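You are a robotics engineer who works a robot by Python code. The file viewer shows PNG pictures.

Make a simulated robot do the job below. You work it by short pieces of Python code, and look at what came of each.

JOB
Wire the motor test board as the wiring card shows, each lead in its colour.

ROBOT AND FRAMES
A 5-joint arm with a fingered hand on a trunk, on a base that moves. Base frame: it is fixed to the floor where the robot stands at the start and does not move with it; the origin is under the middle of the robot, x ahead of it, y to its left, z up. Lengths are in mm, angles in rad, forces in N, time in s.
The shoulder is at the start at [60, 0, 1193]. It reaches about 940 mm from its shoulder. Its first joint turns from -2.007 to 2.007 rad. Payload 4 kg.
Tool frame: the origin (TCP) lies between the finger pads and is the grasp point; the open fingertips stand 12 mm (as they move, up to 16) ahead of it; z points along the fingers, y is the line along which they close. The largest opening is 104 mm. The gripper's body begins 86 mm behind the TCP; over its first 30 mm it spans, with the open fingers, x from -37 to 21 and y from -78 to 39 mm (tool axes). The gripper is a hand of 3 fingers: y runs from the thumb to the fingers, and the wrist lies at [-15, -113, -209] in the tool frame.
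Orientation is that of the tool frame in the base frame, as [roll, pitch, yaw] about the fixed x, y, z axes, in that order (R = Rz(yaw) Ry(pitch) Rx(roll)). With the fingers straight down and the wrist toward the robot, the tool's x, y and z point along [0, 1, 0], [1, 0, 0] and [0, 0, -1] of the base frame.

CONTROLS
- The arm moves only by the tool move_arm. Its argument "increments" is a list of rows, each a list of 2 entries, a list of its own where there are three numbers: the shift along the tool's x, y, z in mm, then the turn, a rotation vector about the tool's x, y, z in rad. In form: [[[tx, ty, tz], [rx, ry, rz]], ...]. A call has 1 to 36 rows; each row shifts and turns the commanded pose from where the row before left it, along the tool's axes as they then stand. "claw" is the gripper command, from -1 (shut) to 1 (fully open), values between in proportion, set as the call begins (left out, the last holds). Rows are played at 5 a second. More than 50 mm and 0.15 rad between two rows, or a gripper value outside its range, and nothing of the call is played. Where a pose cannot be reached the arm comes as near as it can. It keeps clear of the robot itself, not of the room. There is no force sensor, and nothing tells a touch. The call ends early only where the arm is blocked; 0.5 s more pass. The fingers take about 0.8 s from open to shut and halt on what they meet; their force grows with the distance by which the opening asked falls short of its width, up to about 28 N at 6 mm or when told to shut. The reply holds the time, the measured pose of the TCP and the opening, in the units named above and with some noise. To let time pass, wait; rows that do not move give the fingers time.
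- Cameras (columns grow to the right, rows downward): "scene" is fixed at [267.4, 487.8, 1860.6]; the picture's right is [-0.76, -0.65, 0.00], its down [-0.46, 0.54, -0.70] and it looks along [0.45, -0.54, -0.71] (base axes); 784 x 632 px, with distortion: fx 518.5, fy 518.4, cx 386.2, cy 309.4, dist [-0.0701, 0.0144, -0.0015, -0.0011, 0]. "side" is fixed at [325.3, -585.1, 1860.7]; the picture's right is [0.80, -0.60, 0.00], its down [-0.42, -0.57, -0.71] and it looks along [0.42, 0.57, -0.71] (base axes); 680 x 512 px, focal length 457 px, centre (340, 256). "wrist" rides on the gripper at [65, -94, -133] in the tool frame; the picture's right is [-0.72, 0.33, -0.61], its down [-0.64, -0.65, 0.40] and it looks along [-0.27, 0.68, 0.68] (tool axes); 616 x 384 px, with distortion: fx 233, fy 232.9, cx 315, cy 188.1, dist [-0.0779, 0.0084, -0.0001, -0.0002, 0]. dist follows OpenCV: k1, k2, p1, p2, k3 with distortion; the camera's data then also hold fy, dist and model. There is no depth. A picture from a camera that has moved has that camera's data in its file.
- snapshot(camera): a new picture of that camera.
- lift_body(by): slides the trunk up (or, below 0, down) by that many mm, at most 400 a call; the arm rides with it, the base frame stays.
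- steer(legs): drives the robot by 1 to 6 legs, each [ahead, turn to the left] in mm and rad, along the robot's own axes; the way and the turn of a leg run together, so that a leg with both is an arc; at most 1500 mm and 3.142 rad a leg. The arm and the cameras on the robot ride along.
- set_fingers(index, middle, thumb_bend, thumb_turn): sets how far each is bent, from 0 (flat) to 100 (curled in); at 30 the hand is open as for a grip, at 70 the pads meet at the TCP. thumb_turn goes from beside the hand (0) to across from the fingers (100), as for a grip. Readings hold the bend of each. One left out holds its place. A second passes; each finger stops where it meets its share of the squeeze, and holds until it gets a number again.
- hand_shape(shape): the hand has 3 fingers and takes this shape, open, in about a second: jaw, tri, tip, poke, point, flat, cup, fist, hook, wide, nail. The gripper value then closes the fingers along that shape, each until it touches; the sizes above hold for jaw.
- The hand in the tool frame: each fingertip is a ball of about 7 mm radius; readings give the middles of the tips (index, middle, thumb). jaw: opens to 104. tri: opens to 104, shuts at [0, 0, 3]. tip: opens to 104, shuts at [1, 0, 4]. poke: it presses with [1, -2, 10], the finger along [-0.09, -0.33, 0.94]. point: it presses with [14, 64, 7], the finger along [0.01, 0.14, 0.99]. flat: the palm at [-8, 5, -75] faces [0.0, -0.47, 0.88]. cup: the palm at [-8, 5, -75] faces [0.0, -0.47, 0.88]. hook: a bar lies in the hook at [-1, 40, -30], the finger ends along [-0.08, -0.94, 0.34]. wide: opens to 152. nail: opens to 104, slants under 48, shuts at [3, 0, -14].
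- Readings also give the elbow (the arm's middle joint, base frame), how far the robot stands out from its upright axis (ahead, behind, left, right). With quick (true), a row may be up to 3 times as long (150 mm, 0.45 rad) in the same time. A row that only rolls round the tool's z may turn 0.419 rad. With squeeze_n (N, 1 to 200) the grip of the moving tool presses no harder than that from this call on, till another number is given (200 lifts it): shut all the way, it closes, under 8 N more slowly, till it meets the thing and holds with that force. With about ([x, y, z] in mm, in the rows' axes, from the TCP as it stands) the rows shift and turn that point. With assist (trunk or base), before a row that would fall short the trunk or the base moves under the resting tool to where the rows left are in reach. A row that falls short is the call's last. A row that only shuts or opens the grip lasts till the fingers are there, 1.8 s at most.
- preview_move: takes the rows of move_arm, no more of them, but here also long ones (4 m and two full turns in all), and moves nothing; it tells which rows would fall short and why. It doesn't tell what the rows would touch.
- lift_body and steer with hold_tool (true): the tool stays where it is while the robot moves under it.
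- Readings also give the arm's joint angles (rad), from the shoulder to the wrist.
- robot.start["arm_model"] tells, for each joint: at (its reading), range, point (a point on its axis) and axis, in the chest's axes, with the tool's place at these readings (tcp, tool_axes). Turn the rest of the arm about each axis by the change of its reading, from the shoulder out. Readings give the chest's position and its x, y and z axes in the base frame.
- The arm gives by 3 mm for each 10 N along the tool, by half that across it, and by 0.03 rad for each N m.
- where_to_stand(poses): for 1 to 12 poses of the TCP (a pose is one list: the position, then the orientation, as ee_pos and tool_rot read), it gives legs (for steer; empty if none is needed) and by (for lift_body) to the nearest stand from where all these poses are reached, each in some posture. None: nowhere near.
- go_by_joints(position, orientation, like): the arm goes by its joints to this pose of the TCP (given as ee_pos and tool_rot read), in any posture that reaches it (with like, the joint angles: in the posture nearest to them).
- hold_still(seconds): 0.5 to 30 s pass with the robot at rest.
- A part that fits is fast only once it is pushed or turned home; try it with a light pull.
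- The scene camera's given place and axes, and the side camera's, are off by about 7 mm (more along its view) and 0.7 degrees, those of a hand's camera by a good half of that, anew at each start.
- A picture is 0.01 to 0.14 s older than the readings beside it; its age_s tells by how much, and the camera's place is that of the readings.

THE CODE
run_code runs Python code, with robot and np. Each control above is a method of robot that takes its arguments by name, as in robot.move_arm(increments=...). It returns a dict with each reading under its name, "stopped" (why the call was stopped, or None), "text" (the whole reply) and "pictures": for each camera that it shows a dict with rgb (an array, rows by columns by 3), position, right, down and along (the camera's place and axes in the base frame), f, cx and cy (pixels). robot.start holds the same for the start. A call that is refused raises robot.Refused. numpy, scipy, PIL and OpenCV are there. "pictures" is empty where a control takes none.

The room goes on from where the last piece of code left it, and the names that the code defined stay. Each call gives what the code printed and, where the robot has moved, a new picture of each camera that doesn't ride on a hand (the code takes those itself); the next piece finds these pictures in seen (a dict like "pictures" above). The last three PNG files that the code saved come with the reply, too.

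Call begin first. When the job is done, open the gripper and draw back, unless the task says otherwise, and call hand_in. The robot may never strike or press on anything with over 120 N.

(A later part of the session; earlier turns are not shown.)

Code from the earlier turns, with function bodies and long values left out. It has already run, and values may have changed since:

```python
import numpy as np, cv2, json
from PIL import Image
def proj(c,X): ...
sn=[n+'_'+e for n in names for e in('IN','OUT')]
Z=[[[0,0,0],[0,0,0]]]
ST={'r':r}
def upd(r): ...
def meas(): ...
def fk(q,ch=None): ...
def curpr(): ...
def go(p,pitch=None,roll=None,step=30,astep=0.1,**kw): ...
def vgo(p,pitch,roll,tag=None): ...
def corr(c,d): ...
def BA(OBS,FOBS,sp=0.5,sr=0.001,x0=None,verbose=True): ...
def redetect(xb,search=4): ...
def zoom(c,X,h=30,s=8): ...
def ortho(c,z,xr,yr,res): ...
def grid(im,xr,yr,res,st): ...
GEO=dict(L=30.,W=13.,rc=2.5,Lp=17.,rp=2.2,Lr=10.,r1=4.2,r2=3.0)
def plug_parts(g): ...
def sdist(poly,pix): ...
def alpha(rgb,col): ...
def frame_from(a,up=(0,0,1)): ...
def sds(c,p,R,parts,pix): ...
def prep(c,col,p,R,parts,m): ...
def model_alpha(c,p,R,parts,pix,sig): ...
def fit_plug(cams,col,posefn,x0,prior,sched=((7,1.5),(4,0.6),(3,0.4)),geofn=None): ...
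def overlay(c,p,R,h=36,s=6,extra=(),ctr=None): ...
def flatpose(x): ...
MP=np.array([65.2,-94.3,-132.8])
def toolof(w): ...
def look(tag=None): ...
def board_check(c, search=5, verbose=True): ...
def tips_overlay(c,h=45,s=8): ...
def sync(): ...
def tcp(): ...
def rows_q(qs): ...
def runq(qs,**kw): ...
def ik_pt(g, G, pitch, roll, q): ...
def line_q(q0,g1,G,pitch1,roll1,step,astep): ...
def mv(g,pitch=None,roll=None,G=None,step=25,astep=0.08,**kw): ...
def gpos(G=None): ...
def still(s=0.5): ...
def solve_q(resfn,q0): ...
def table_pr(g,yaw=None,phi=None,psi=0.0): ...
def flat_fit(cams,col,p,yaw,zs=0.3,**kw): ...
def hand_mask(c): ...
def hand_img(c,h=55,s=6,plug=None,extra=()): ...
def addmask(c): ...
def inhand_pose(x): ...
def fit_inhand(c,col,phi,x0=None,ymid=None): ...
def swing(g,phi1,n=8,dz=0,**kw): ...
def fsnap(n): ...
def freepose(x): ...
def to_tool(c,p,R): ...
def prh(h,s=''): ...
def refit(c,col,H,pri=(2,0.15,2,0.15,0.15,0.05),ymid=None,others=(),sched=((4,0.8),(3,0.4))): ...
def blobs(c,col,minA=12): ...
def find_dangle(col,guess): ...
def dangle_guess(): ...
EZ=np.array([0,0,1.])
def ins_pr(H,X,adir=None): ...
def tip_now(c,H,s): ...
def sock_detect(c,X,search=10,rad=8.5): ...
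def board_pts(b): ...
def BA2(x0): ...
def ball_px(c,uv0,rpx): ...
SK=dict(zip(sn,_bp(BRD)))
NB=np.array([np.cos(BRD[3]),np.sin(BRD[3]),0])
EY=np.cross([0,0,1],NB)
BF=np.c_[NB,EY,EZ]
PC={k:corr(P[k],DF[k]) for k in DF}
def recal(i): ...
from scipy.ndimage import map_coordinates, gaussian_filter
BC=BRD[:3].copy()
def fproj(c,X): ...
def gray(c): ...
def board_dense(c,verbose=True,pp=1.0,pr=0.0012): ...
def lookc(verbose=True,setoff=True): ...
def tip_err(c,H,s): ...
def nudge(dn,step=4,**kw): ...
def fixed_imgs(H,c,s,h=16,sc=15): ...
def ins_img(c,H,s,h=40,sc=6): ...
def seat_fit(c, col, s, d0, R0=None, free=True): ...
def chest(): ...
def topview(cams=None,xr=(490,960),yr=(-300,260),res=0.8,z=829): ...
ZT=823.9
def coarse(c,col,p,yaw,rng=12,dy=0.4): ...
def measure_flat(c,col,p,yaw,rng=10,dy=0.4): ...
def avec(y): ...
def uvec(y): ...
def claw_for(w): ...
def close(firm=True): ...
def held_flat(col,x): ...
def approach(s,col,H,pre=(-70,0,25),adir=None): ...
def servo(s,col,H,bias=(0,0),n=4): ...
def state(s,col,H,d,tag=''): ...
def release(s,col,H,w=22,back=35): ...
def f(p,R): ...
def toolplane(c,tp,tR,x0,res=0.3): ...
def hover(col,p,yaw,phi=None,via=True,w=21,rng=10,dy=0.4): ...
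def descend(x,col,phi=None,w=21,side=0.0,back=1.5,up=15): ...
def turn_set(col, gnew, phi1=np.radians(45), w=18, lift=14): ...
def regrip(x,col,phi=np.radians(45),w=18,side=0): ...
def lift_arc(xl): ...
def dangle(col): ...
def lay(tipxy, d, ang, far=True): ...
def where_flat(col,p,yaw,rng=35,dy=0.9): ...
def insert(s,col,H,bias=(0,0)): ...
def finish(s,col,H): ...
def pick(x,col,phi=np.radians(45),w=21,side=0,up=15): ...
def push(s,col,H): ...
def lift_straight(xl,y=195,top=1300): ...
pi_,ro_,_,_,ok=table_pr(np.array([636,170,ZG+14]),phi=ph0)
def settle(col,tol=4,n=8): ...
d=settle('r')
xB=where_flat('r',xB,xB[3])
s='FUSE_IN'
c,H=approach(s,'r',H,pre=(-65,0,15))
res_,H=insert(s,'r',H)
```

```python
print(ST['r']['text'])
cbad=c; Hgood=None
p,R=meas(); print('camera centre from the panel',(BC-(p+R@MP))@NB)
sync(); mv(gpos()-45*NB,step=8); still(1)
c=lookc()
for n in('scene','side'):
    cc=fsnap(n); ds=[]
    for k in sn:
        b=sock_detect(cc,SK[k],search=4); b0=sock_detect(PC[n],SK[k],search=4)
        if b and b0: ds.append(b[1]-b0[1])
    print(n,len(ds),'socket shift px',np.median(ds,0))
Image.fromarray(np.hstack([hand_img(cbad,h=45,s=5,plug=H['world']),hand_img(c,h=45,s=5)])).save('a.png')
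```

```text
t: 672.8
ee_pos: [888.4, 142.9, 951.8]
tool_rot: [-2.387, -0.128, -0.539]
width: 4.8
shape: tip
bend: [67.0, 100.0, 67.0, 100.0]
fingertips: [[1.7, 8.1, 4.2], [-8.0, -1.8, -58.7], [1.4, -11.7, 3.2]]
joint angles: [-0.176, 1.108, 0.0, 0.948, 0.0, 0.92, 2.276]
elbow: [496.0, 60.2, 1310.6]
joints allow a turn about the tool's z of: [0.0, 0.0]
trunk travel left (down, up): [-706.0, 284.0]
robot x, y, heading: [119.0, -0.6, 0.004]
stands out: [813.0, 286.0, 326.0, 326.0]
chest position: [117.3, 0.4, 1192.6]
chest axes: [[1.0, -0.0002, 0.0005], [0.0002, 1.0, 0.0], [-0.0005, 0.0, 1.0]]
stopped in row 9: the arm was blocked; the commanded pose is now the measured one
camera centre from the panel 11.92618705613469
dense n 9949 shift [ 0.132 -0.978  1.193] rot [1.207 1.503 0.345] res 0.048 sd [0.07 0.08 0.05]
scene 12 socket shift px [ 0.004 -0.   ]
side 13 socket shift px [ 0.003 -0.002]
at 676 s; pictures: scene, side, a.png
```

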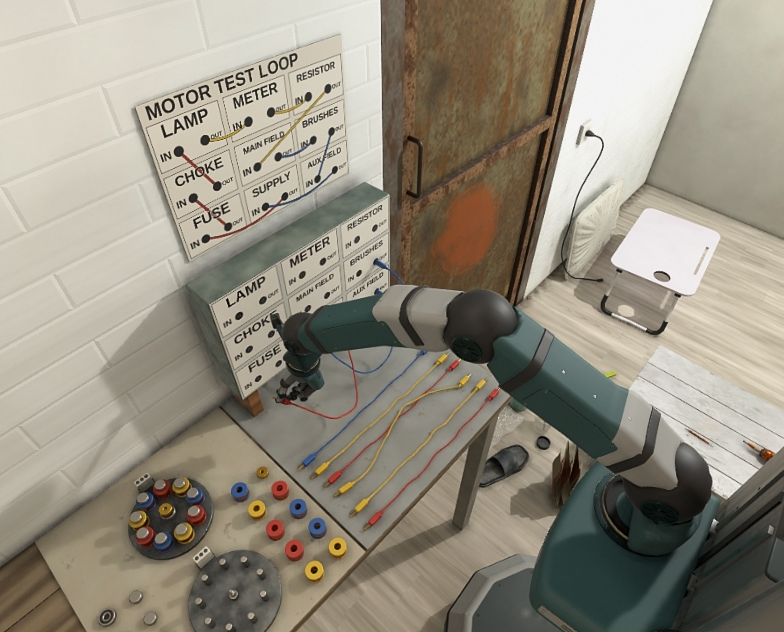

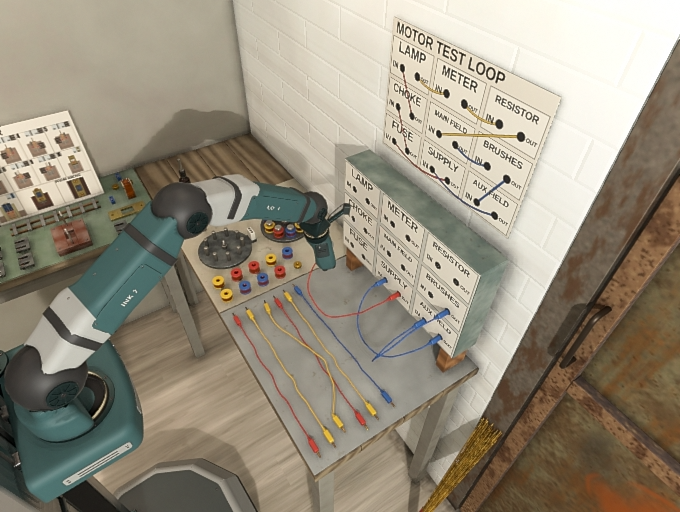

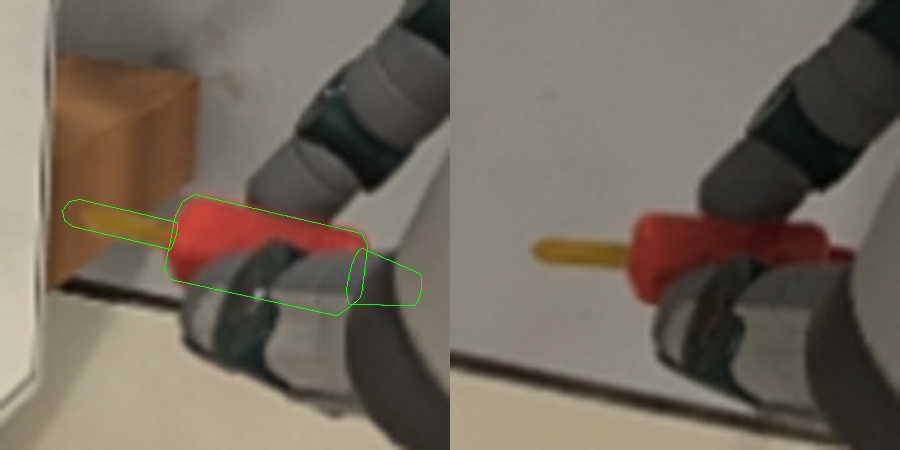

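```python
SPH=np.array([(65,-94,-133,22),(45,-88,-146,12),(-15,-62,-140,38),(-15,-113,-209,52),(-25,-40,-112,18),(3,-40,-112,18),(-20,28,-82,13),(8,28,-82,13),(-13,32,-31,9.5),(0,-30,-50,11),(0,-25,-80,14)],float)
def clearance(q):
    p,R=fk(q); X=p+ST['off']+SPH[:,:3]@R.T; L=(X-BC)@BF
    lo=np.array([0,-238,-135.]); hi=np.array([80,238,168.]); db=np.linalg.norm(np.maximum(np.maximum(lo-L,L-hi),0),axis=1)-SPH[:,3]
    dw=76-L[:,0]-SPH[:,3]; dt=X[:,2]-ZT-SPH[:,3]
    return min(db.min(),dw.min()),dt.min()
_runq=runq
def runq(qs,**kw):
    c0=clearance(ST['qc'])
    for q in qs:
        cb,ct=clearance(q)
        if (cb<8 and cb<c0[0]-0.2) or (ct<5 and ct<c0[1]-0.2): raise Exception('path too near: board %.1f table %.1f'%(cb,ct))
    return _runq(qs,**kw)
def safe_refit(c,col,H,lim=5.5,**kw):
    h=refit(c,col,H,pri=(1.0,0.1,1.0,0.12,0.12,0.05),**kw); prh(h,'refit %.3f'%h['e'])
    if h['e']>0.185 or np.linalg.norm(h['tip']-H['tip'])>lim or abs(np.degrees(h['phi'])-44)>9 or abs(np.degrees(h['skew']))>13:
        Image.fromarray(hand_img(c,h=45,s=5,plug=h['world'])).save('bad.png'); raise Exception('plug fit not trusted')
    return h
def approach(s,col,H,pre=(-70,0,25),adir=None,stand=22):
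    pi_,ro_,ok=ins_pr(H,SK[s]-14*NB,adir)
    if not ok: raise Exception('no insertion pose')
    if pre is not None: mv(SK[s]+BF@np.array(pre,float),pi_,ro_,G=H['tip'],step=15,astep=0.06)
    mv(SK[s]-stand*NB,pi_,ro_,G=H['tip'],step=10,astep=0.06); still(1)
    c=lookc(False); H=safe_refit(c,col,H,lim=7,sched=((5,1.2),(4,0.8),(3,0.4))); print(tip_now(c,H,s),c['fix'])
    return c,H
def servo(s,col,H,bias=(0,0),n=4,fit=True):
    pi_,ro_,ok=ins_pr(H,SK[s]-8*NB); p0,r0=curpr()
    if not ok or abs(pi_-p0)>0.2 or abs(ro_-r0)>0.25: raise Exception('large turn near the board')
    mv(SK[s]-8*NB+bias[0]*EY+bias[1]*EZ,pi_,ro_,G=H['tip'],step=4); still()
    for k in range(n):
        c=lookc(False); e=tip_err(c,H,s)-[0,bias[0],bias[1]]; print('servo',e.round(1),tip_now(c,H,s)[1].round(1),c['fix'])
        if not c['fix']: raise Exception('board not located')
        if k>0 and np.abs(e[1:]).max()<0.6: break
        if k==n-1: break
        nudge(np.array([[-5,-3.5,-2.5,-2][k],0,0])-e,step=2); still()
    return c,H
print('clearance now',clearance(ST['qc']))
def mkH(p,phi,skew):
    p_,R_=inhand_pose(np.r_[p,phi,skew,0]); return dict(p=p_,R=R_,a=R_[:,0],tip=p_+R_[:,0]*(GEO['L']/2+GEO['Lp']),phi=phi,skew=skew)
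H=mkH([0.3,-0.6,6.5],np.radians(44),np.radians(-6))
h=refit(c,'r',H,pri=(1.0,0.1,1.0,0.12,0.12,0.05),sched=((6,1.5),(4,0.8),(3,0.4))); prh(h,'now %.3f'%h['e'])
H=h if h['e']<0.15 else H
c,H=approach(s,'r',H,pre=None,stand=50)
pi_,ro_,ok=ins_pr(H,SK[s]+17*NB); print('clearance when home',clearance(ik_pt(SK[s]+17*NB,H['tip'],pi_,ro_,ST['qc'])[0]))
Image.fromarray(hand_img(c,h=45,s=5,plug=H['world'])).save('a.png')
```

```text
clearance now (np.float64(35.51894529501685), np.float64(116.39201090470522))
now 0.086 centre [-1.996 -0.588  6.662] phi 46.5 skew -9.5 tip [19.049 -5.708 28.84 ]
refit 0.113 centre [ 0.335 -0.579  6.35 ] phi 45.1 skew -14.7 tip [21.506 -8.421 27.593]
Traceback (most recent call last):
  File "code66", line 44, in <module>
    c,H=approach(s,'r',H,pre=None,stand=50)
        ~~~~~~~~^^^^^^^^^^^^^^^^^^^^^^^^^^^
  File "code66", line 25, in approach
    c=lookc(False); H=safe_refit(c,col,H,lim=7,sched=((5,1.2),(4,0.8),(3,0.4))); print(tip_now(c,H,s),c['fix'])
                      ~~~~~~~~~~^^^^^^^^^^^^^^^^^^^^^^^^^^^^^^^^^^^^^^^^^^^^^^^
  File "code66", line 18, in safe_refit
    Image.fromarray(hand_img(c,h=45,s=5,plug=h['world'])).save('bad.png'); raise Exception('plug fit not trusted')
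                                                                           ^^^^^^^^^^^^^^^^^^^^^^^^^^^^^^^^^^^^^^^
Exception: plug fit not trusted
at 680 s; pictures: scene, side, bad.png
```

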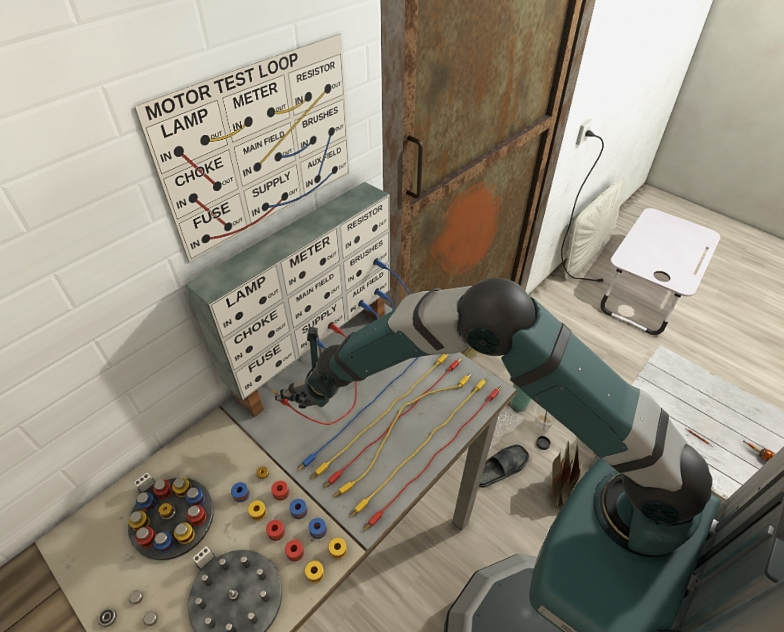

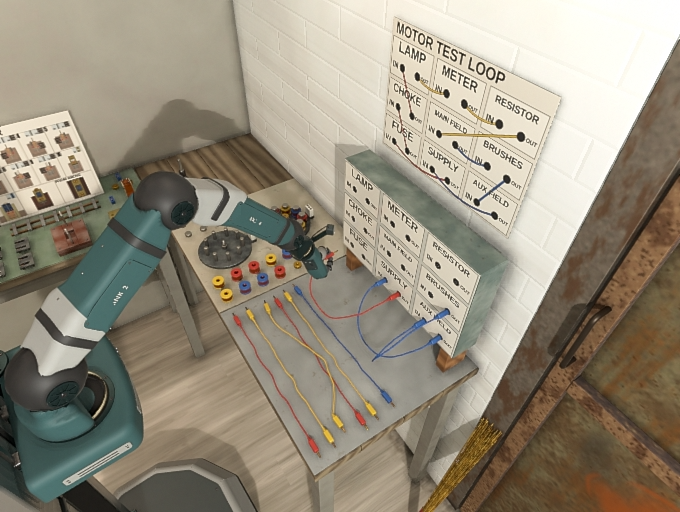

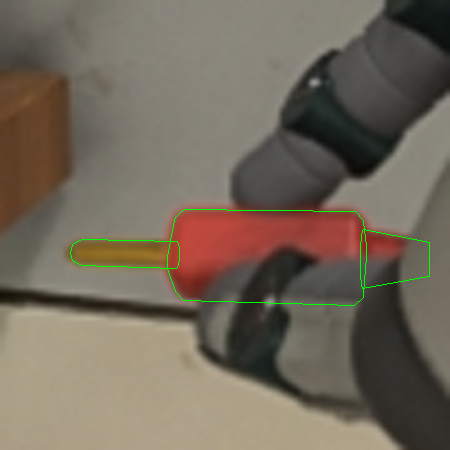

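```python
print(ST['r']['fingertips'],ST['r']['width'],ST['r']['bend'])
H=mkH([0.335,-0.58,6.35],np.radians(45.1),np.radians(-14.7))
for k in range(2):
    upd(robot.move_arm(increments=Z*3,claw=-1,squeeze_n=200)); still(1.5)
    c=lookc(False); H=refit(c,'r',H,pri=(1.0,0.1,1.0,0.12,0.12,0.05)); prh(H,'%.3f'%H['e']); print(ST['r']['fingertips'],ST['r']['width'])
pi_,ro_,ok=ins_pr(H,SK[s]+17*NB); print(pi_,ro_,'clearance when home',clearance(ik_pt(SK[s]+17*NB,H['tip'],pi_,ro_,ST['qc'])[0]))
Image.fromarray(np.hstack([hand_img(c,h=40,s=5,plug=H['world'])]+[overlay(fsnap(n),*H['world'],h=20,s=10) for n in('scene','side')])).save('a.png')
```

```text
[[4.8, 8.6, 3.9], [-8.0, -1.8, -58.7], [0.2, -11.9, 3.3]] 5.1 [68.0, 100.0, 67.0, 100.0]
0.088 centre [ 1.362 -0.577  6.843] phi 41.8 skew -9.1 tip [24.174 -5.459 27.258]
[[4.4, 8.7, 4.3], [-8.0, -1.8, -58.7], [1.5, -11.7, 2.6]] 5.4
0.086 centre [ 0.988 -0.576  6.71 ] phi 42.5 skew -10.4 tip [23.471 -6.161 27.309]
[[4.4, 8.7, 4.3], [-8.0, -1.8, -58.7], [1.6, -12.1, 3.0]] 5.2
2.691851236598414 2.479975207405333 clearance when home (np.float64(21.5770361958346), np.float64(100.77200418167979))
at 684 s; pictures: scene, side, a.png
```

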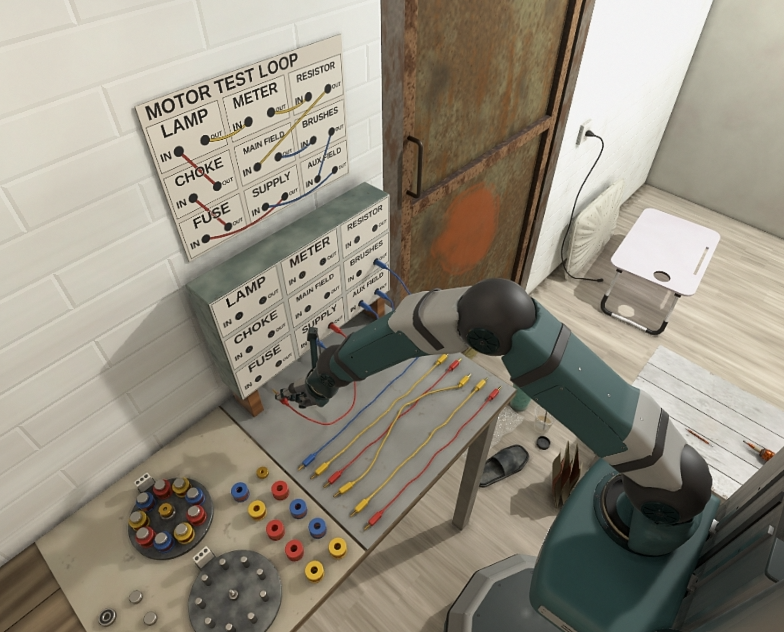

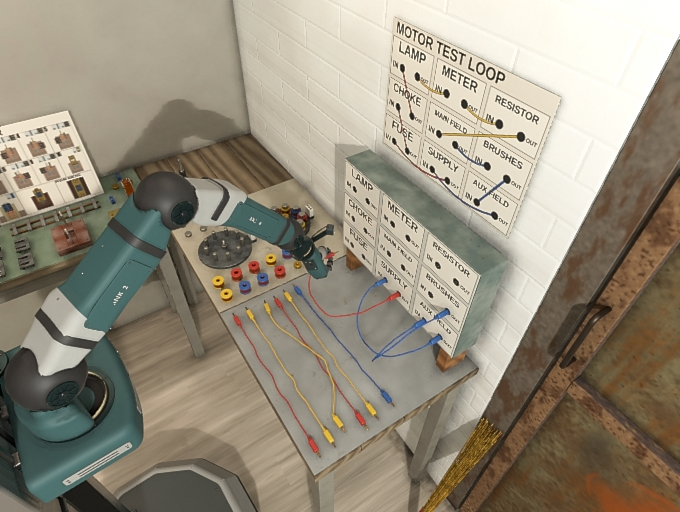

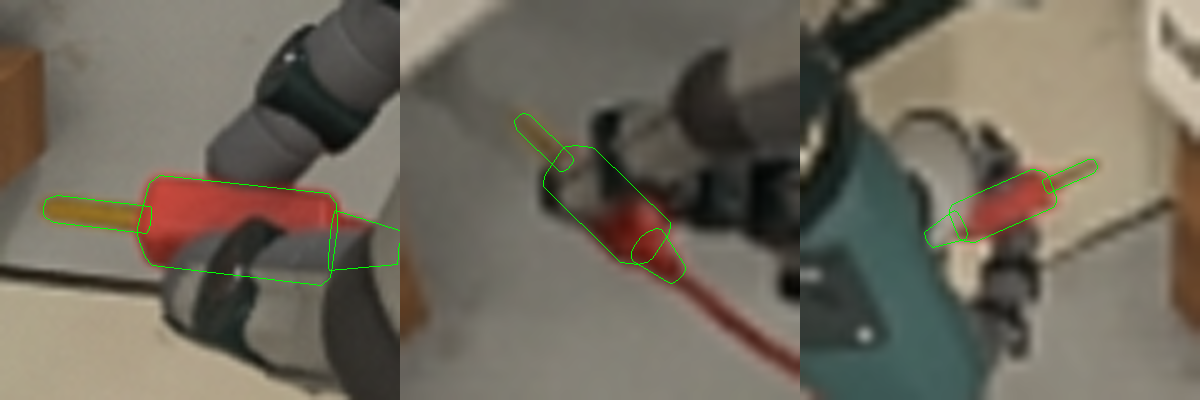

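```python
_addmask=addmask
def addmask(c):
    _addmask(c); f=c['rgb'].astype(np.float32)+3; n=f/f.sum(-1,keepdims=True)
    br=((n[...,0]>0.43)&(n[...,0]<0.55)&(n[...,1]>0.295)&(n[...,1]<0.348)&(n[...,2]<0.25)).astype(np.uint8)
    br=cv2.morphologyEx(br,cv2.MORPH_OPEN,np.ones((6,6),np.uint8)); br[:170]=0; br[290:]=0; br[:,:200]=0; br[:,340:]=0
    if br.sum()>60:
        m=np.zeros_like(br); cv2.fillConvexPoly(m,cv2.convexHull(cv2.findNonZero(br)),1); c['mask']=c['mask']|(cv2.dilate(m,np.ones((7,7),np.uint8))>0)
    return c
def servo(s,col,H,bias=(0,0),n=4,fit=True):
    pi_,ro_,ok=ins_pr(H,SK[s]-8*NB); p0,r0=curpr()
    if not ok or abs(pi_-p0)>0.2 or abs(ro_-r0)>0.25: raise Exception('large turn near the board')
    mv(SK[s]-8*NB+bias[0]*EY+bias[1]*EZ,pi_,ro_,G=H['tip'],step=4); still()
    for k in range(n):
        c=lookc(False)
        if k==0 and fit:
            h=refit(c,col,H,pri=(0.5,0.1,0.5,0.04,0.04,0.05)); prh(h,'close fit %.3f'%h['e'])
            d_=(c['tR']@(h['tip']-H['tip']))@BF; px=proj(c,c['tp']+c['tR']@h['tip'])-proj(c,c['tp']+c['tR']@H['tip']); print('  change',d_.round(1),'px',px.round(1))
            if h['e']<0.19 and np.linalg.norm(px)>1.0:
                if np.linalg.norm(d_)>3.5: Image.fromarray(hand_img(c,h=45,s=5,plug=h['world'])).save('bad.png'); raise Exception('plug moved in the hand')
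                H=h
        e=tip_err(c,H,s)-[0,bias[0],bias[1]]; print('servo',e.round(1),tip_now(c,H,s)[1].round(1),c['fix'])
        if not c['fix']: raise Exception('board not located')
        if k>0 and np.abs(e[1:]).max()<0.6: break
        if k==n-1: break
        nudge(np.array([[-5,-3.5,-2.5,-2][k],0,0])-e,step=2); still()
    return c,H
c,H=approach(s,'r',H,pre=None,stand=48)
c,H=servo(s,'r',H)
Image.fromarray(np.hstack([ins_img(c,H,s,35,6)]+fixed_imgs(H,c,s,14,15))).save('a.png')
```

```text
refit 0.090 centre [ 0.662 -0.566  6.609] phi 44.1 skew -11.4 tip [22.49  -6.688 27.753]
(array([-48.603,   1.16 ,   0.618]), array([ 2.847, -0.632])) True
close fit 0.104 centre [ 0.609 -0.559  6.422] phi 43.6 skew -11.0 tip [22.633 -6.46  27.425]
  change [-0.2 -0.4  0. ] px [ 0.2 -0.5]
servo [-7.8 -0.2 -1.4] [ 0.3 -0.5] True
servo [-4.9 -0.   0.1] [ 0.3 -0.5] True
at 691 s; pictures: scene, side, a.png
```

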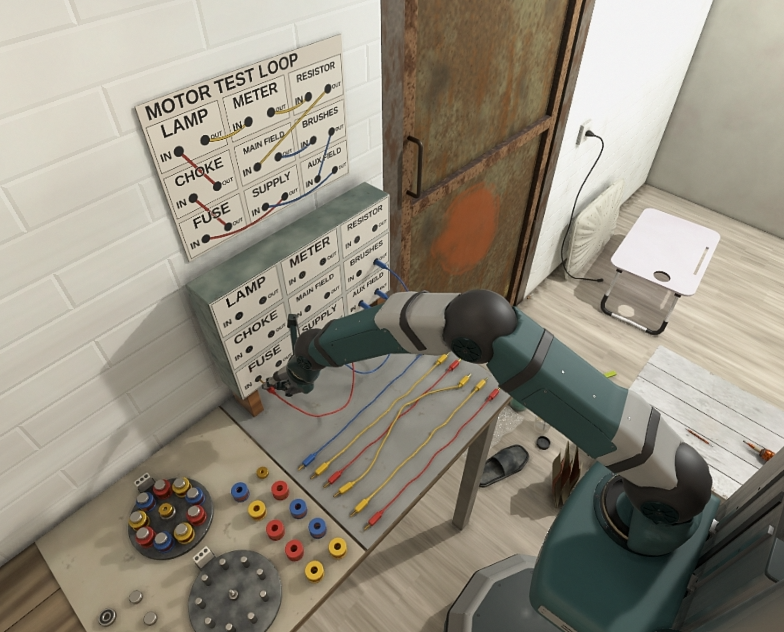

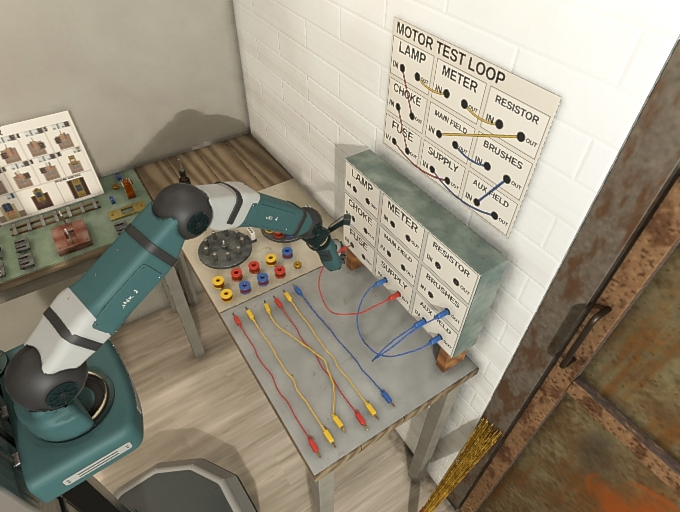

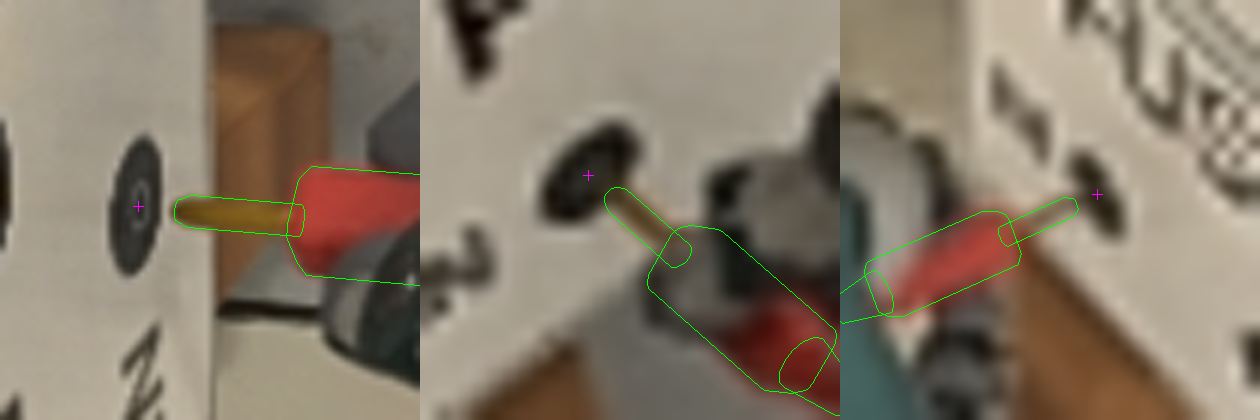

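```python
def seat(s,col,H):
    res_,ims=push(s,col,H); print(res_)
    if res_=='home':
        d=finish(s,col,H)
        if min(d)>15.3: ims=ims[:1]+release(s,col,H); res_='done'
        else: res_='not fast'
    print('RESULT',s,res_); return res_,ims
res_,ims=seat(s,'r',H); Image.fromarray(np.hstack(ims)).save('a.png')
def park():
    mv(gpos()+[-50,0,110]); mv((600,-80,1300),2.3,0.3); still()
if res_=='done':
    park(); Image.fromarray(topview(res=1.0)).save('b.png')
```

```text
enter hand [ 3.7  0.5 -0.4] cmd [ 4.  -0.3  0.4] w 5.2 seat: depth 4.1 side -0.1 yaw -0.6 pitch -0.1 err 0.151
push hand [ 7.2  0.5 -0.7] cmd [ 8.  -0.4  0.1] w 4.2 seat: depth 5.6 side 0.0 yaw -2.5 pitch -0.1 err 0.135
push hand [10.4 -0.5 -1.1] cmd [12.5 -0.4 -0.2] w 3.9 seat: depth 7.3 side -0.1 yaw -0.9 pitch 0.0 err 0.122
push hand [13.  -0.9 -0.7] cmd [16.3 -0.5 -0.5] w 3.9 seat: depth 9.2 side -0.1 yaw -0.5 pitch -0.0 err 0.112
wiggle -1.3 hand [13.1 -0.9 -0.9] cmd [16.3 -0.5 -1.8] w 3.9 seat: depth 9.3 side -0.1 yaw -0.4 pitch -0.0 err 0.115
wiggle 1.2 hand [13.7 -0.8 -0.3] cmd [16.3 -0.5  0.7] w 3.9 seat: depth 10.1 side 0.0 yaw -0.6 pitch -0.1 err 0.109
wiggle -2.6 hand [13.9 -0.9 -1.1] cmd [16.3 -0.5 -3.1] w 3.9 seat: depth 10.4 side -0.1 yaw 0.1 pitch -0.1 err 0.109
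push hand [14.5 -1.1 -1.5] cmd [19.4 -0.5 -3.3] w 3.9 seat: depth 10.5 side -0.1 yaw 0.4 pitch -0.1 err 0.109
wiggle -3.9 hand [14.6 -1.3 -1.9] cmd [19.4 -0.5 -4.6] w 4.0 seat: depth 10.5 side -0.3 yaw 0.1 pitch -0.1 err 0.125
wiggle -1.4 hand [14.6 -1.2 -1.5] cmd [19.4 -0.5 -2.1] w 3.9 seat: depth 10.6 side -0.2 yaw 0.1 pitch -0.1 err 0.135
wiggle -5.2 hand [14.6 -1.2 -2.2] cmd [19.4 -0.5 -5.9] w 3.9 seat: depth 10.6 side -0.3 yaw 0.2 pitch -0.1 err 0.117
wiggle -0.2 hand [15.  -1.3 -1.1] cmd [19.4 -0.5 -0.9] w 3.9 seat: depth 11.2 side -0.2 yaw -0.1 pitch -0.1 err 0.131
stuck deep
RESULT FUSE_IN stuck deep
at 709 s; pictures: scene, side, a.png
```

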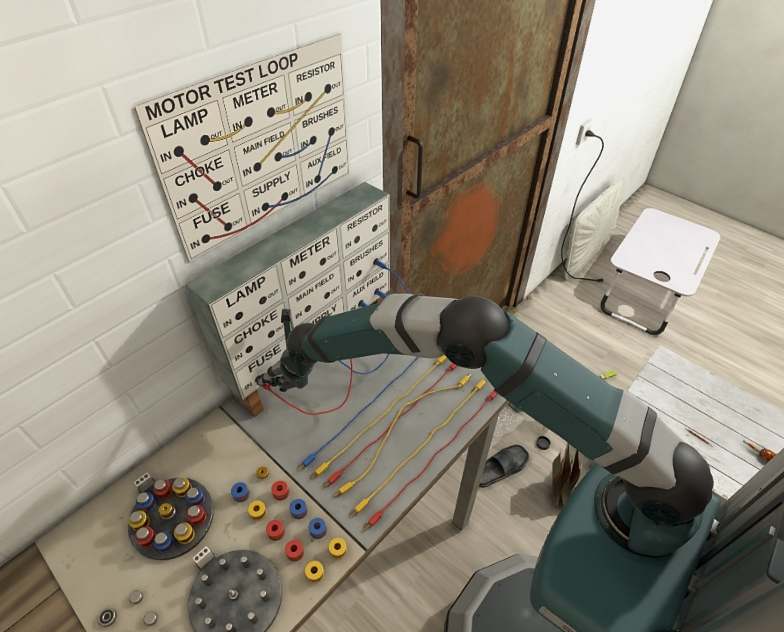

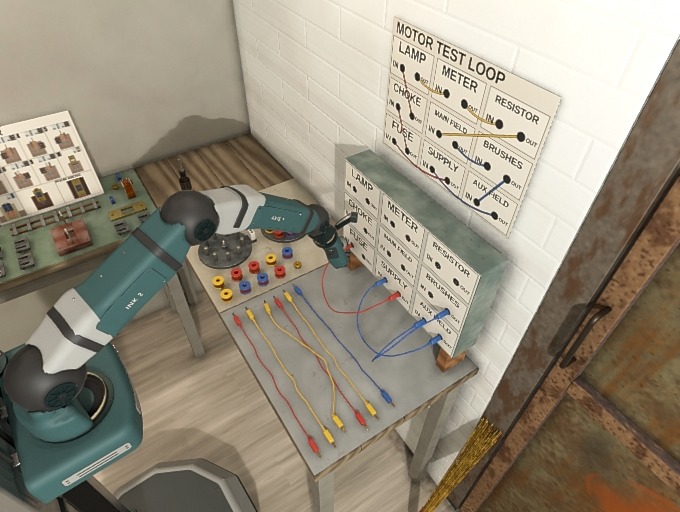

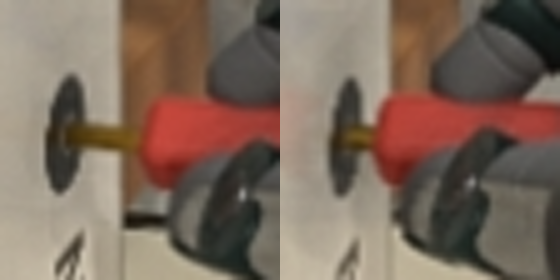

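```python
d=11.2
for dn in [(0,1.5,0),(1.5,0,1.2),(1.5,0,-1.5)]:
    nudge(dn,step=0.8); still(); c,d,cm,x=state(s,'r',H,d+2,str(dn)); print(ST['r']['fingertips'])
    if d>14: break
Image.fromarray(zoom(c,SK[s]-12*NB,35,6)[0]).save('a.png')
```

```text
(0, 1.5, 0) hand [15.3 -1.  -1.1] cmd [19.4  1.  -0.9] w 3.9 seat: depth 11.5 side -0.5 yaw -1.6 pitch -0.2 err 0.141
[[2.1, 8.6, 3.8], [-8.0, -1.8, -58.7], [-3.4, -11.4, 2.0]]
(1.5, 0, 1.2) hand [15.7 -0.6 -0.7] cmd [20.9  1.   0.3] w 3.9 seat: depth 11.9 side -0.0 yaw -1.8 pitch -0.1 err 0.144
[[0.4, 8.3, 4.2], [-8.0, -1.8, -58.7], [-3.4, -11.4, 2.0]]
(1.5, 0, -1.5) hand [17.7 -0.6 -0.9] cmd [22.4  1.  -1.2] w 3.9 seat: depth 14.1 side -0.2 yaw -1.8 pitch -0.1 err 0.139
[[0.4, 8.3, 4.2], [-8.0, -1.8, -58.7], [-2.4, -10.0, 1.7]]
at 713 s; pictures: scene, side, a.png
```

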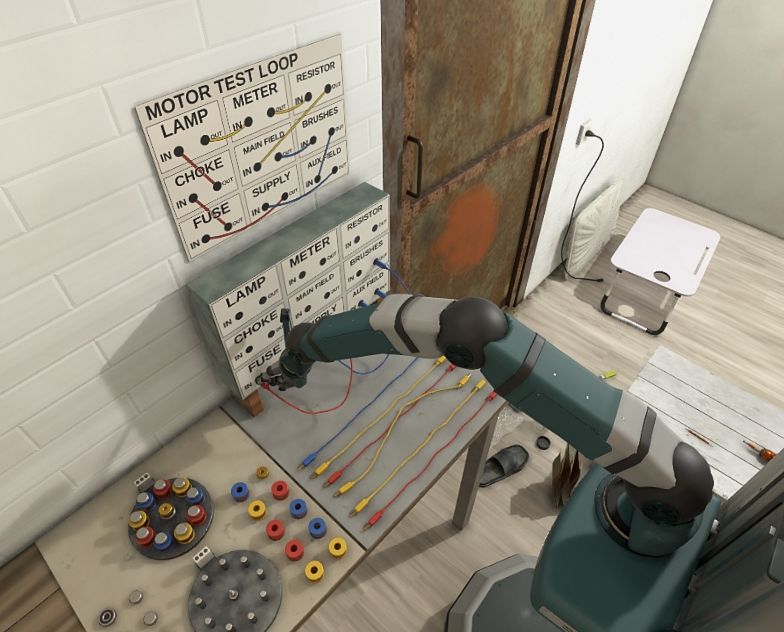

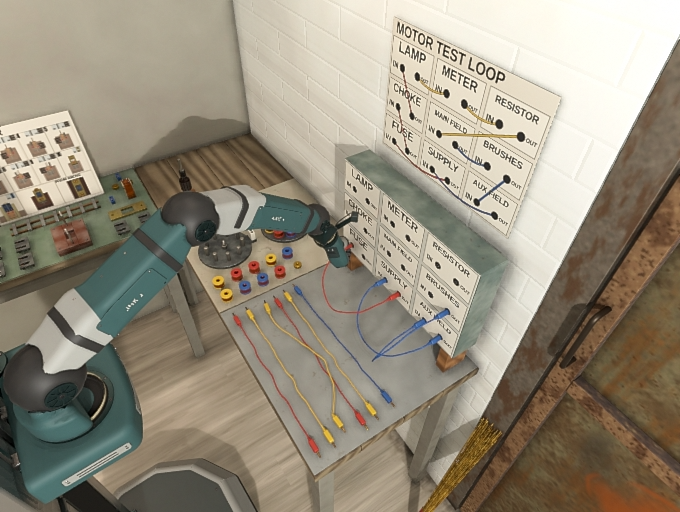

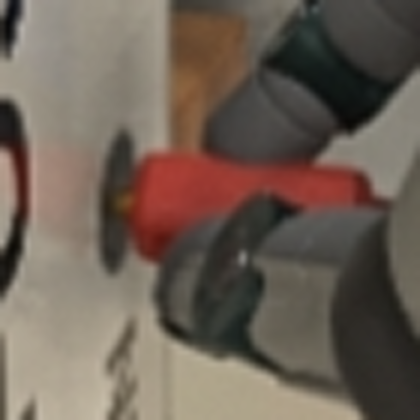

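```python
def finish(s,col,H):
    c,d1,cm,x=state(s,col,H,16,'at'); hd=tip_now(c,H,s)[0][0]
    for k in range(4):
        if d1>16.0 and cm-hd>4.3: break
        if cm-hd>7.5: break
        nudge([2.0,0,-0.1],step=1); still(); c,d1,cm,x=state(s,col,H,16.5,'press'); hd=tip_now(c,H,s)[0][0]
    if d1<15.5: return d1,0,0
    nudge([hd-3.5-cm,0,0],step=2); still(); c,d2,cm2,x=state(s,col,H,16.5,'pull')
    nudge([cm-1-cm2,0,0],step=2); still(); c,d3,cm3,x=state(s,col,H,16.5,'press')
    nudge([hd-cm3,0,0],step=2)
    return d1,d2,d3
d=finish(s,'r',H); print(d)
if min(d)>15.3:
    Image.fromarray(np.hstack(release(s,'r',H))).save('a.png'); park(); Image.fromarray(topview(res=1.0)).save('b.png')
```

```text
at hand [17.7 -0.6 -0.9] cmd [22.4  1.  -1.2] w 3.9 seat: depth 14.1 side -0.2 yaw -1.9 pitch -0.1 err 0.139
press hand [19.4 -0.8 -1.3] cmd [24.4  1.  -1.3] w 3.9 seat: depth 15.7 side -0.3 yaw -1.9 pitch -0.0 err 0.157
press hand [20.1 -0.9 -1. ] cmd [26.4  1.  -1.4] w 3.9 seat: depth 16.3 side -0.2 yaw -1.1 pitch -0.1 err 0.163
pull hand [18.  -0.5 -1.3] cmd [16.6  1.1 -1.4] w 3.9 seat: depth 16.2 side -0.1 yaw -1.5 pitch -0.1 err 0.191
press hand [20.1 -1.  -1.1] cmd [25.4  1.  -1.4] w 4.0 seat: depth 16.3 side -0.1 yaw -1.0 pitch -0.0 err 0.161
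(np.float64(16.33709411491931), np.float64(16.204756195192342), np.float64(16.345345842868156))
seat: depth 16.5 side -0.2 yaw 0.2 pitch -0.2 err 0.124
seat: depth 16.8 side -0.0 yaw -0.5 pitch 0.1 err 0.084
Traceback (most recent call last):
  File "code71", line 15, in <module>
    Image.fromarray(np.hstack(release(s,'r',H))).save('a.png'); park(); Image.fromarray(topview(res=1.0)).save('b.png')
                                                                ~~~~^^
  File "code69", line 11, in park
    mv(gpos()+[-50,0,110]); mv((600,-80,1300),2.3,0.3); still()
                            ~~^^^^^^^^^^^^^^^^^^^^^^^^
  File "code17", line 39, in mv
    return runq(line_q(ST['qc'],g,GP if G is None else G,pitch,roll,step,astep),**kw)
                ~~~~~~^^^^^^^^^^^^^^^^^^^^^^^^^^^^^^^^^^^^^^^^^^^^^^^^^^^^^^^^^
  File "code17", line 29, in line_q
    if not ok: raise Exception('unreachable %s'%q1)
               ^^^^^^^^^^^^^^^^^^^^^^^^^^^^^^^^^^^^
Exception: unreachable [ 0.248 -0.348  2.141  0.507  0.3  ]
at 728 s; pictures: scene, side, a.png
```

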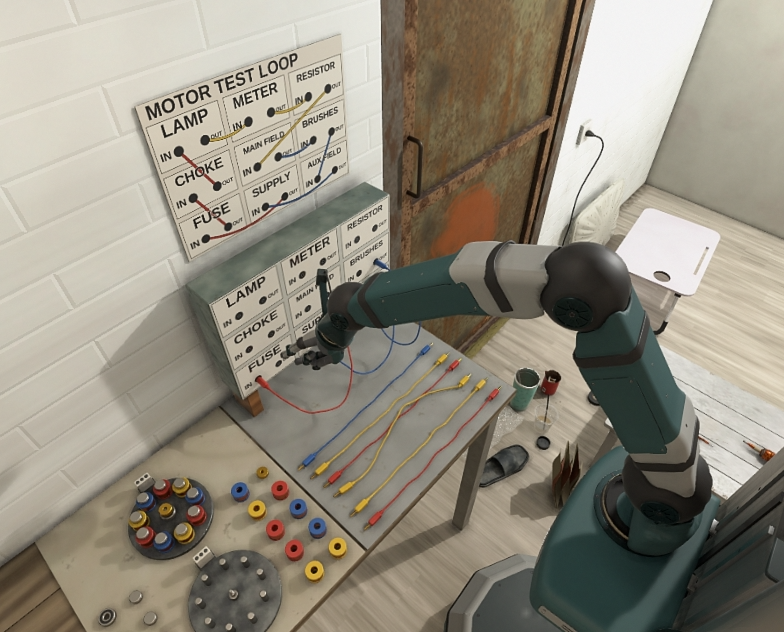

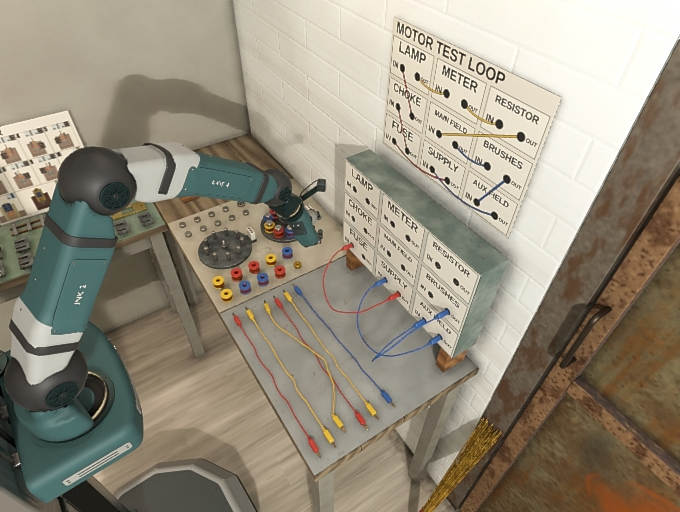

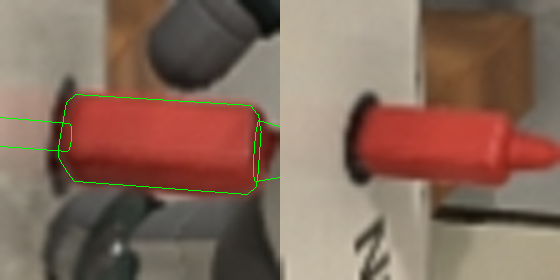

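```python
def park():
    mv((700,0,1300),2.3,0.3,step=30); still()
def carve(cams=None):
    cams=cams or [fsnap('scene'),fsnap('side')]
    G=np.stack(np.meshgrid(np.arange(640,935,2.5),np.arange(-290,250,2.5),np.arange(826,1180,2.5),indexing='ij'),-1).reshape(-1,3).astype(np.float32)
    G=G[(G-BC)@NB<-2]; uv=[fproj(c,G) for c in cams]; out={}
    for col in 'ryb':
        ok=np.ones(len(G),bool)
        for c,(u,v,k) in zip(cams,uv):
            a=alpha(c['rgb'],col); ok&=map_coordinates(a,[v,u],order=1)>0.3
        out[col]=G[ok]
    return out
def carve_img(out,marks=()):
    im=np.full((400,1000,3),255,np.uint8); CC={'r':(220,0,0),'y':(220,170,0),'b':(0,70,220)}
    for x in range(650,951,50): cv2.line(im,(0,960-x),(550,960-x),(225,)*3); cv2.putText(im,str(x),(552,964-x),0,.4,(0,0,0)); cv2.line(im,(x,0),(x,400),(225,)*3); cv2.putText(im,str(x),(x-12,395),0,.4,(0,0,0))
    for y in range(-250,251,50): cv2.line(im,(255-y,0),(255-y,320),(225,)*3); cv2.putText(im,str(y),(240-y,335),0,.4,(0,0,0))
    for z in range(850,1201,50): cv2.line(im,(640,1200-z),(950,1200-z),(225,)*3); cv2.putText(im,str(z),(955,1204-z),0,.4,(0,0,0))
    for col,X in out.items():
        im[(960-X[:,0]).astype(int),(255-X[:,1]).astype(int)]=CC[col]; im[(1200-X[:,2]).astype(int),X[:,0].astype(int)]=CC[col]
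    return 255-cv2.dilate(255-im,np.ones((2,2),np.uint8))
park(); VX=carve(); Image.fromarray(carve_img(VX)).save('a.png')
```

```text
at 736 s; pictures: scene, side, a.png
```

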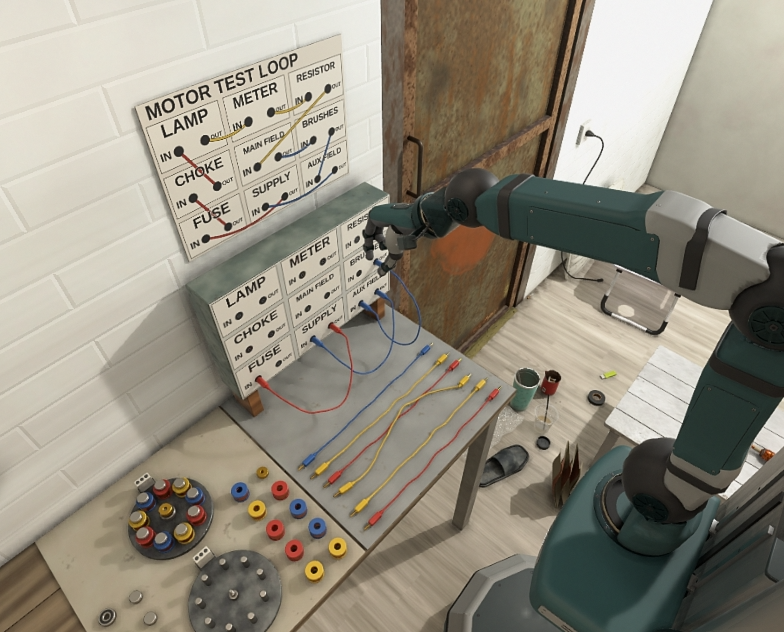

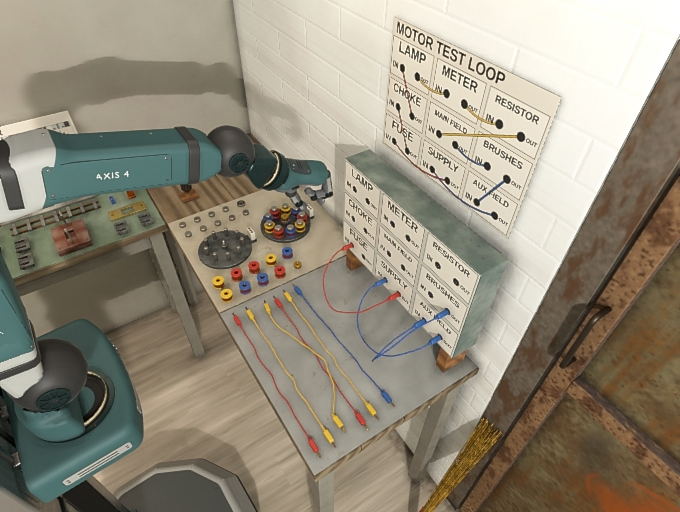

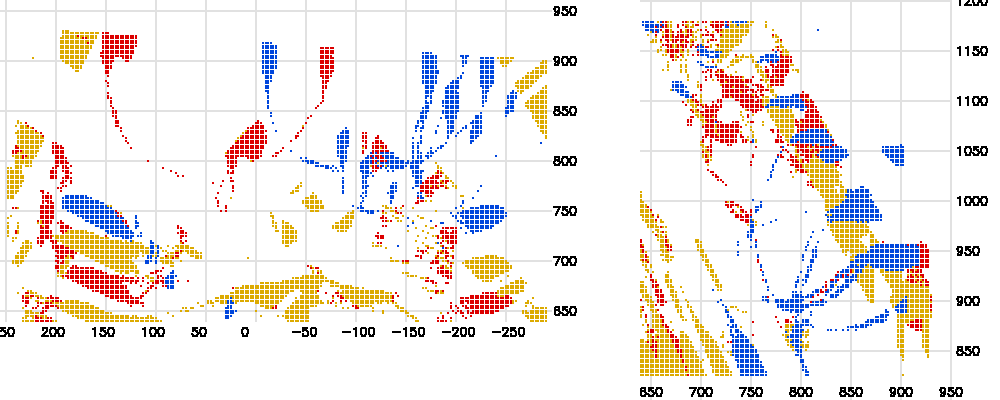

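```python
mv((700,120,1080),2.45,0.35)
x,c=hover('b',(756.5,179),1.53,w=20); i0=hand_img(c,h=45,s=4,plug=flatpose(x))
c,h,x=descend(x,'b',w=20,side=-1)
close()
x,c=turn_set('b',np.array([770,180.])); i1=hand_img(c,h=36,s=5,plug=flatpose(x))
H,im=regrip(x,'b')
Image.fromarray(np.hstack([i0,i1,im])).save('a.png')
mv((745,170,930),step=12); lift_arc(728)
mv((792,20,1300),step=10); d=settle('b')
```

```text
flat plug [756.593 179.146] yaw 88.6 score 1.38 err 0.076
fix True aligned phi 12.4 True hand yaw at 45: 60.1
down: G [757.9 177.9 832.4] target [757.6 177.6 831.6] fix True tips [ 0.2 17.7  4. ] [ -0.5 -18.    2. ] moved 0.0
  plug in tool (err 0.09) centre [ 0.775 -1.195  6.535] phi 12.3 skew -0.6 tip [31.064 -1.514 13.129]
closed: width 6.6 tips [1.  8.6 4.5] [  0.4 -11.2   2.8]
flat plug [768.594 186.431] yaw 69.8 score 1.06 err 0.123
hand yaw 60.0
down: G [767.6 184.6 832.9] target [768.1 185.  831.6] fix True tips [ 0.2 15.6  3. ] [  0.5 -17.5   3.2] moved 1.0
  plug in tool (err 0.11) centre [-0.67   0.024  7.344] phi 44.6 skew -9.8 tip [21.1   -5.245 28.775]
closed: width 8.4 tips [ 1.9 10.1  3. ] [  0.9 -11.3   1.6]
held, flat fit (err 0.13) centre [ 0.399 -0.349  6.806] phi 44.5 skew -10.3 tip [22.141 -5.869 28.202]
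lifted 0.141 centre [ 1.23  -0.319  6.86 ] phi 29.6 skew -16.4 tip [27.076 -9.075 21.567]
dangling [778.1 -33.4 929.2] spread 0.0 waits 1 offset [ -13.9  -53.4 -370.8]
at 793 s; pictures: scene, side, a.png
```

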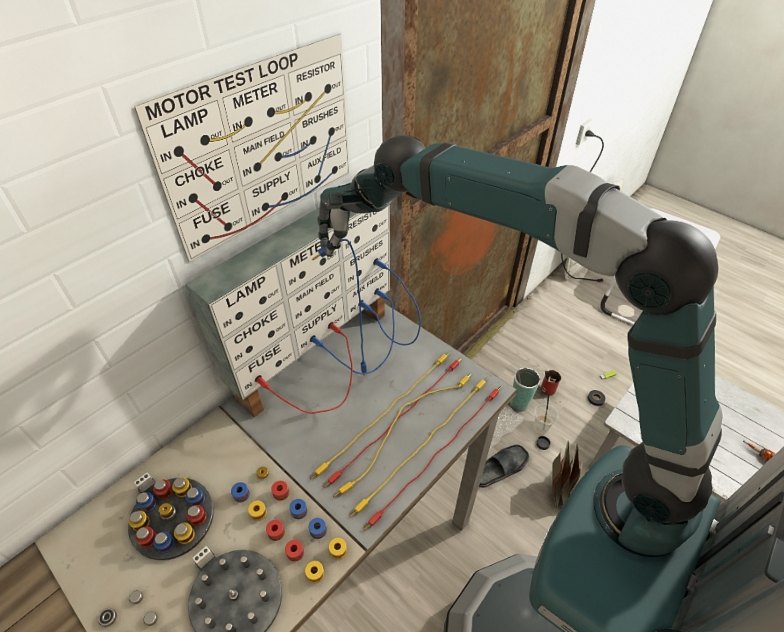

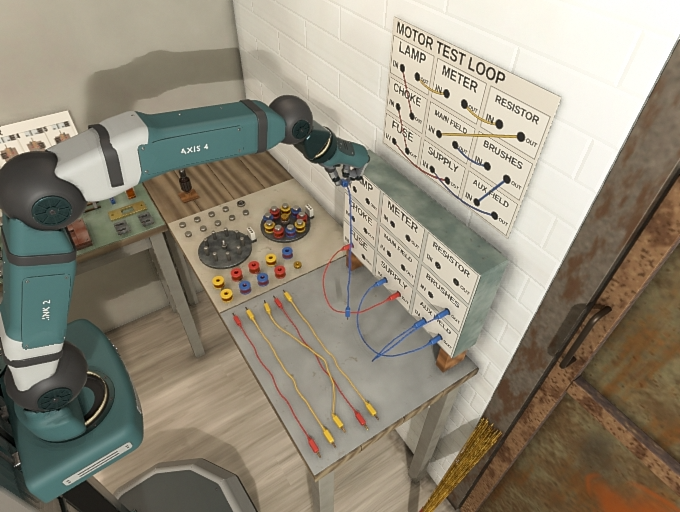

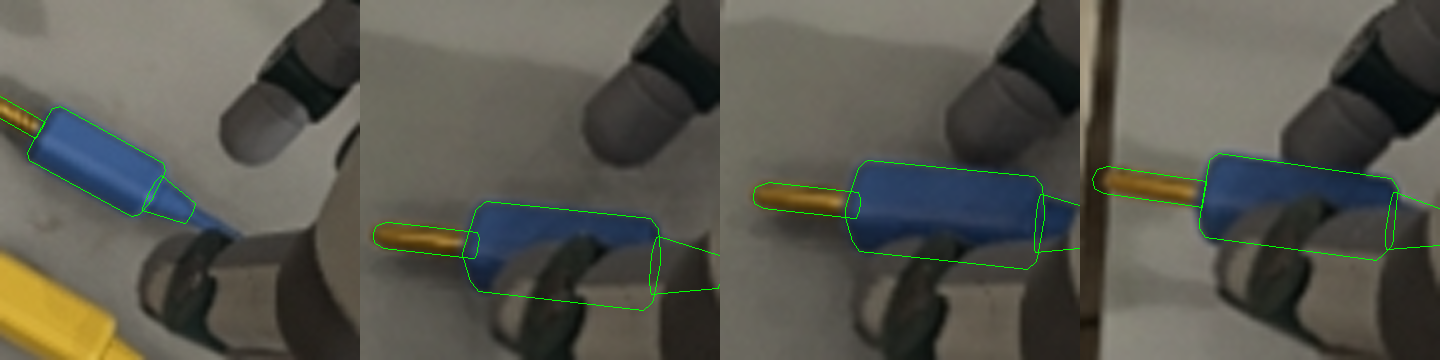

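```python
H=mkH([0.4,-0.35,6.8],np.radians(43),np.radians(-8)); c=lookc(False); H=safe_refit(c,'b',H,sched=((5,1.2),(4,0.8),(3,0.4)))
i0=hand_img(c,h=36,s=5,plug=H['world'])
lay((774,-28),d,np.radians(-130))
xB=where_flat('b',(750,-65),np.radians(50),rng=30)
s='BRUSH_IN'
c,H=approach(s,'b',H,pre=(-75,15,45))
xB=where_flat('b',xB,xB[3],rng=20)
Image.fromarray(np.hstack([i0,hand_img(c,h=36,s=5,plug=H['world'])])).save('a.png')
```

```text
refit 0.150 centre [ 0.908 -0.332  6.75 ] phi 39.4 skew -3.5 tip [24.807 -2.244 26.402]
scene [753. -51.] yaw 53 score 1.09
side [754. -50.] yaw 50 score 0.85
refit 0.333 centre [ 1.979 -0.334  6.399] phi 42.4 skew -3.2 tip [24.823 -2.077 27.282]
Traceback (most recent call last):
  File "code74", line 7, in <module>
    c,H=approach(s,'b',H,pre=(-75,15,45))
        ~~~~~~~~^^^^^^^^^^^^^^^^^^^^^^^^^
  File "code66", line 25, in approach
    c=lookc(False); H=safe_refit(c,col,H,lim=7,sched=((5,1.2),(4,0.8),(3,0.4))); print(tip_now(c,H,s),c['fix'])
                      ~~~~~~~~~~^^^^^^^^^^^^^^^^^^^^^^^^^^^^^^^^^^^^^^^^^^^^^^^
  File "code66", line 18, in safe_refit
    Image.fromarray(hand_img(c,h=45,s=5,plug=h['world'])).save('bad.png'); raise Exception('plug fit not trusted')
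                                                                           ^^^^^^^^^^^^^^^^^^^^^^^^^^^^^^^^^^^^^^^
Exception: plug fit not trusted
at 815 s; pictures: scene, side, bad.png
```

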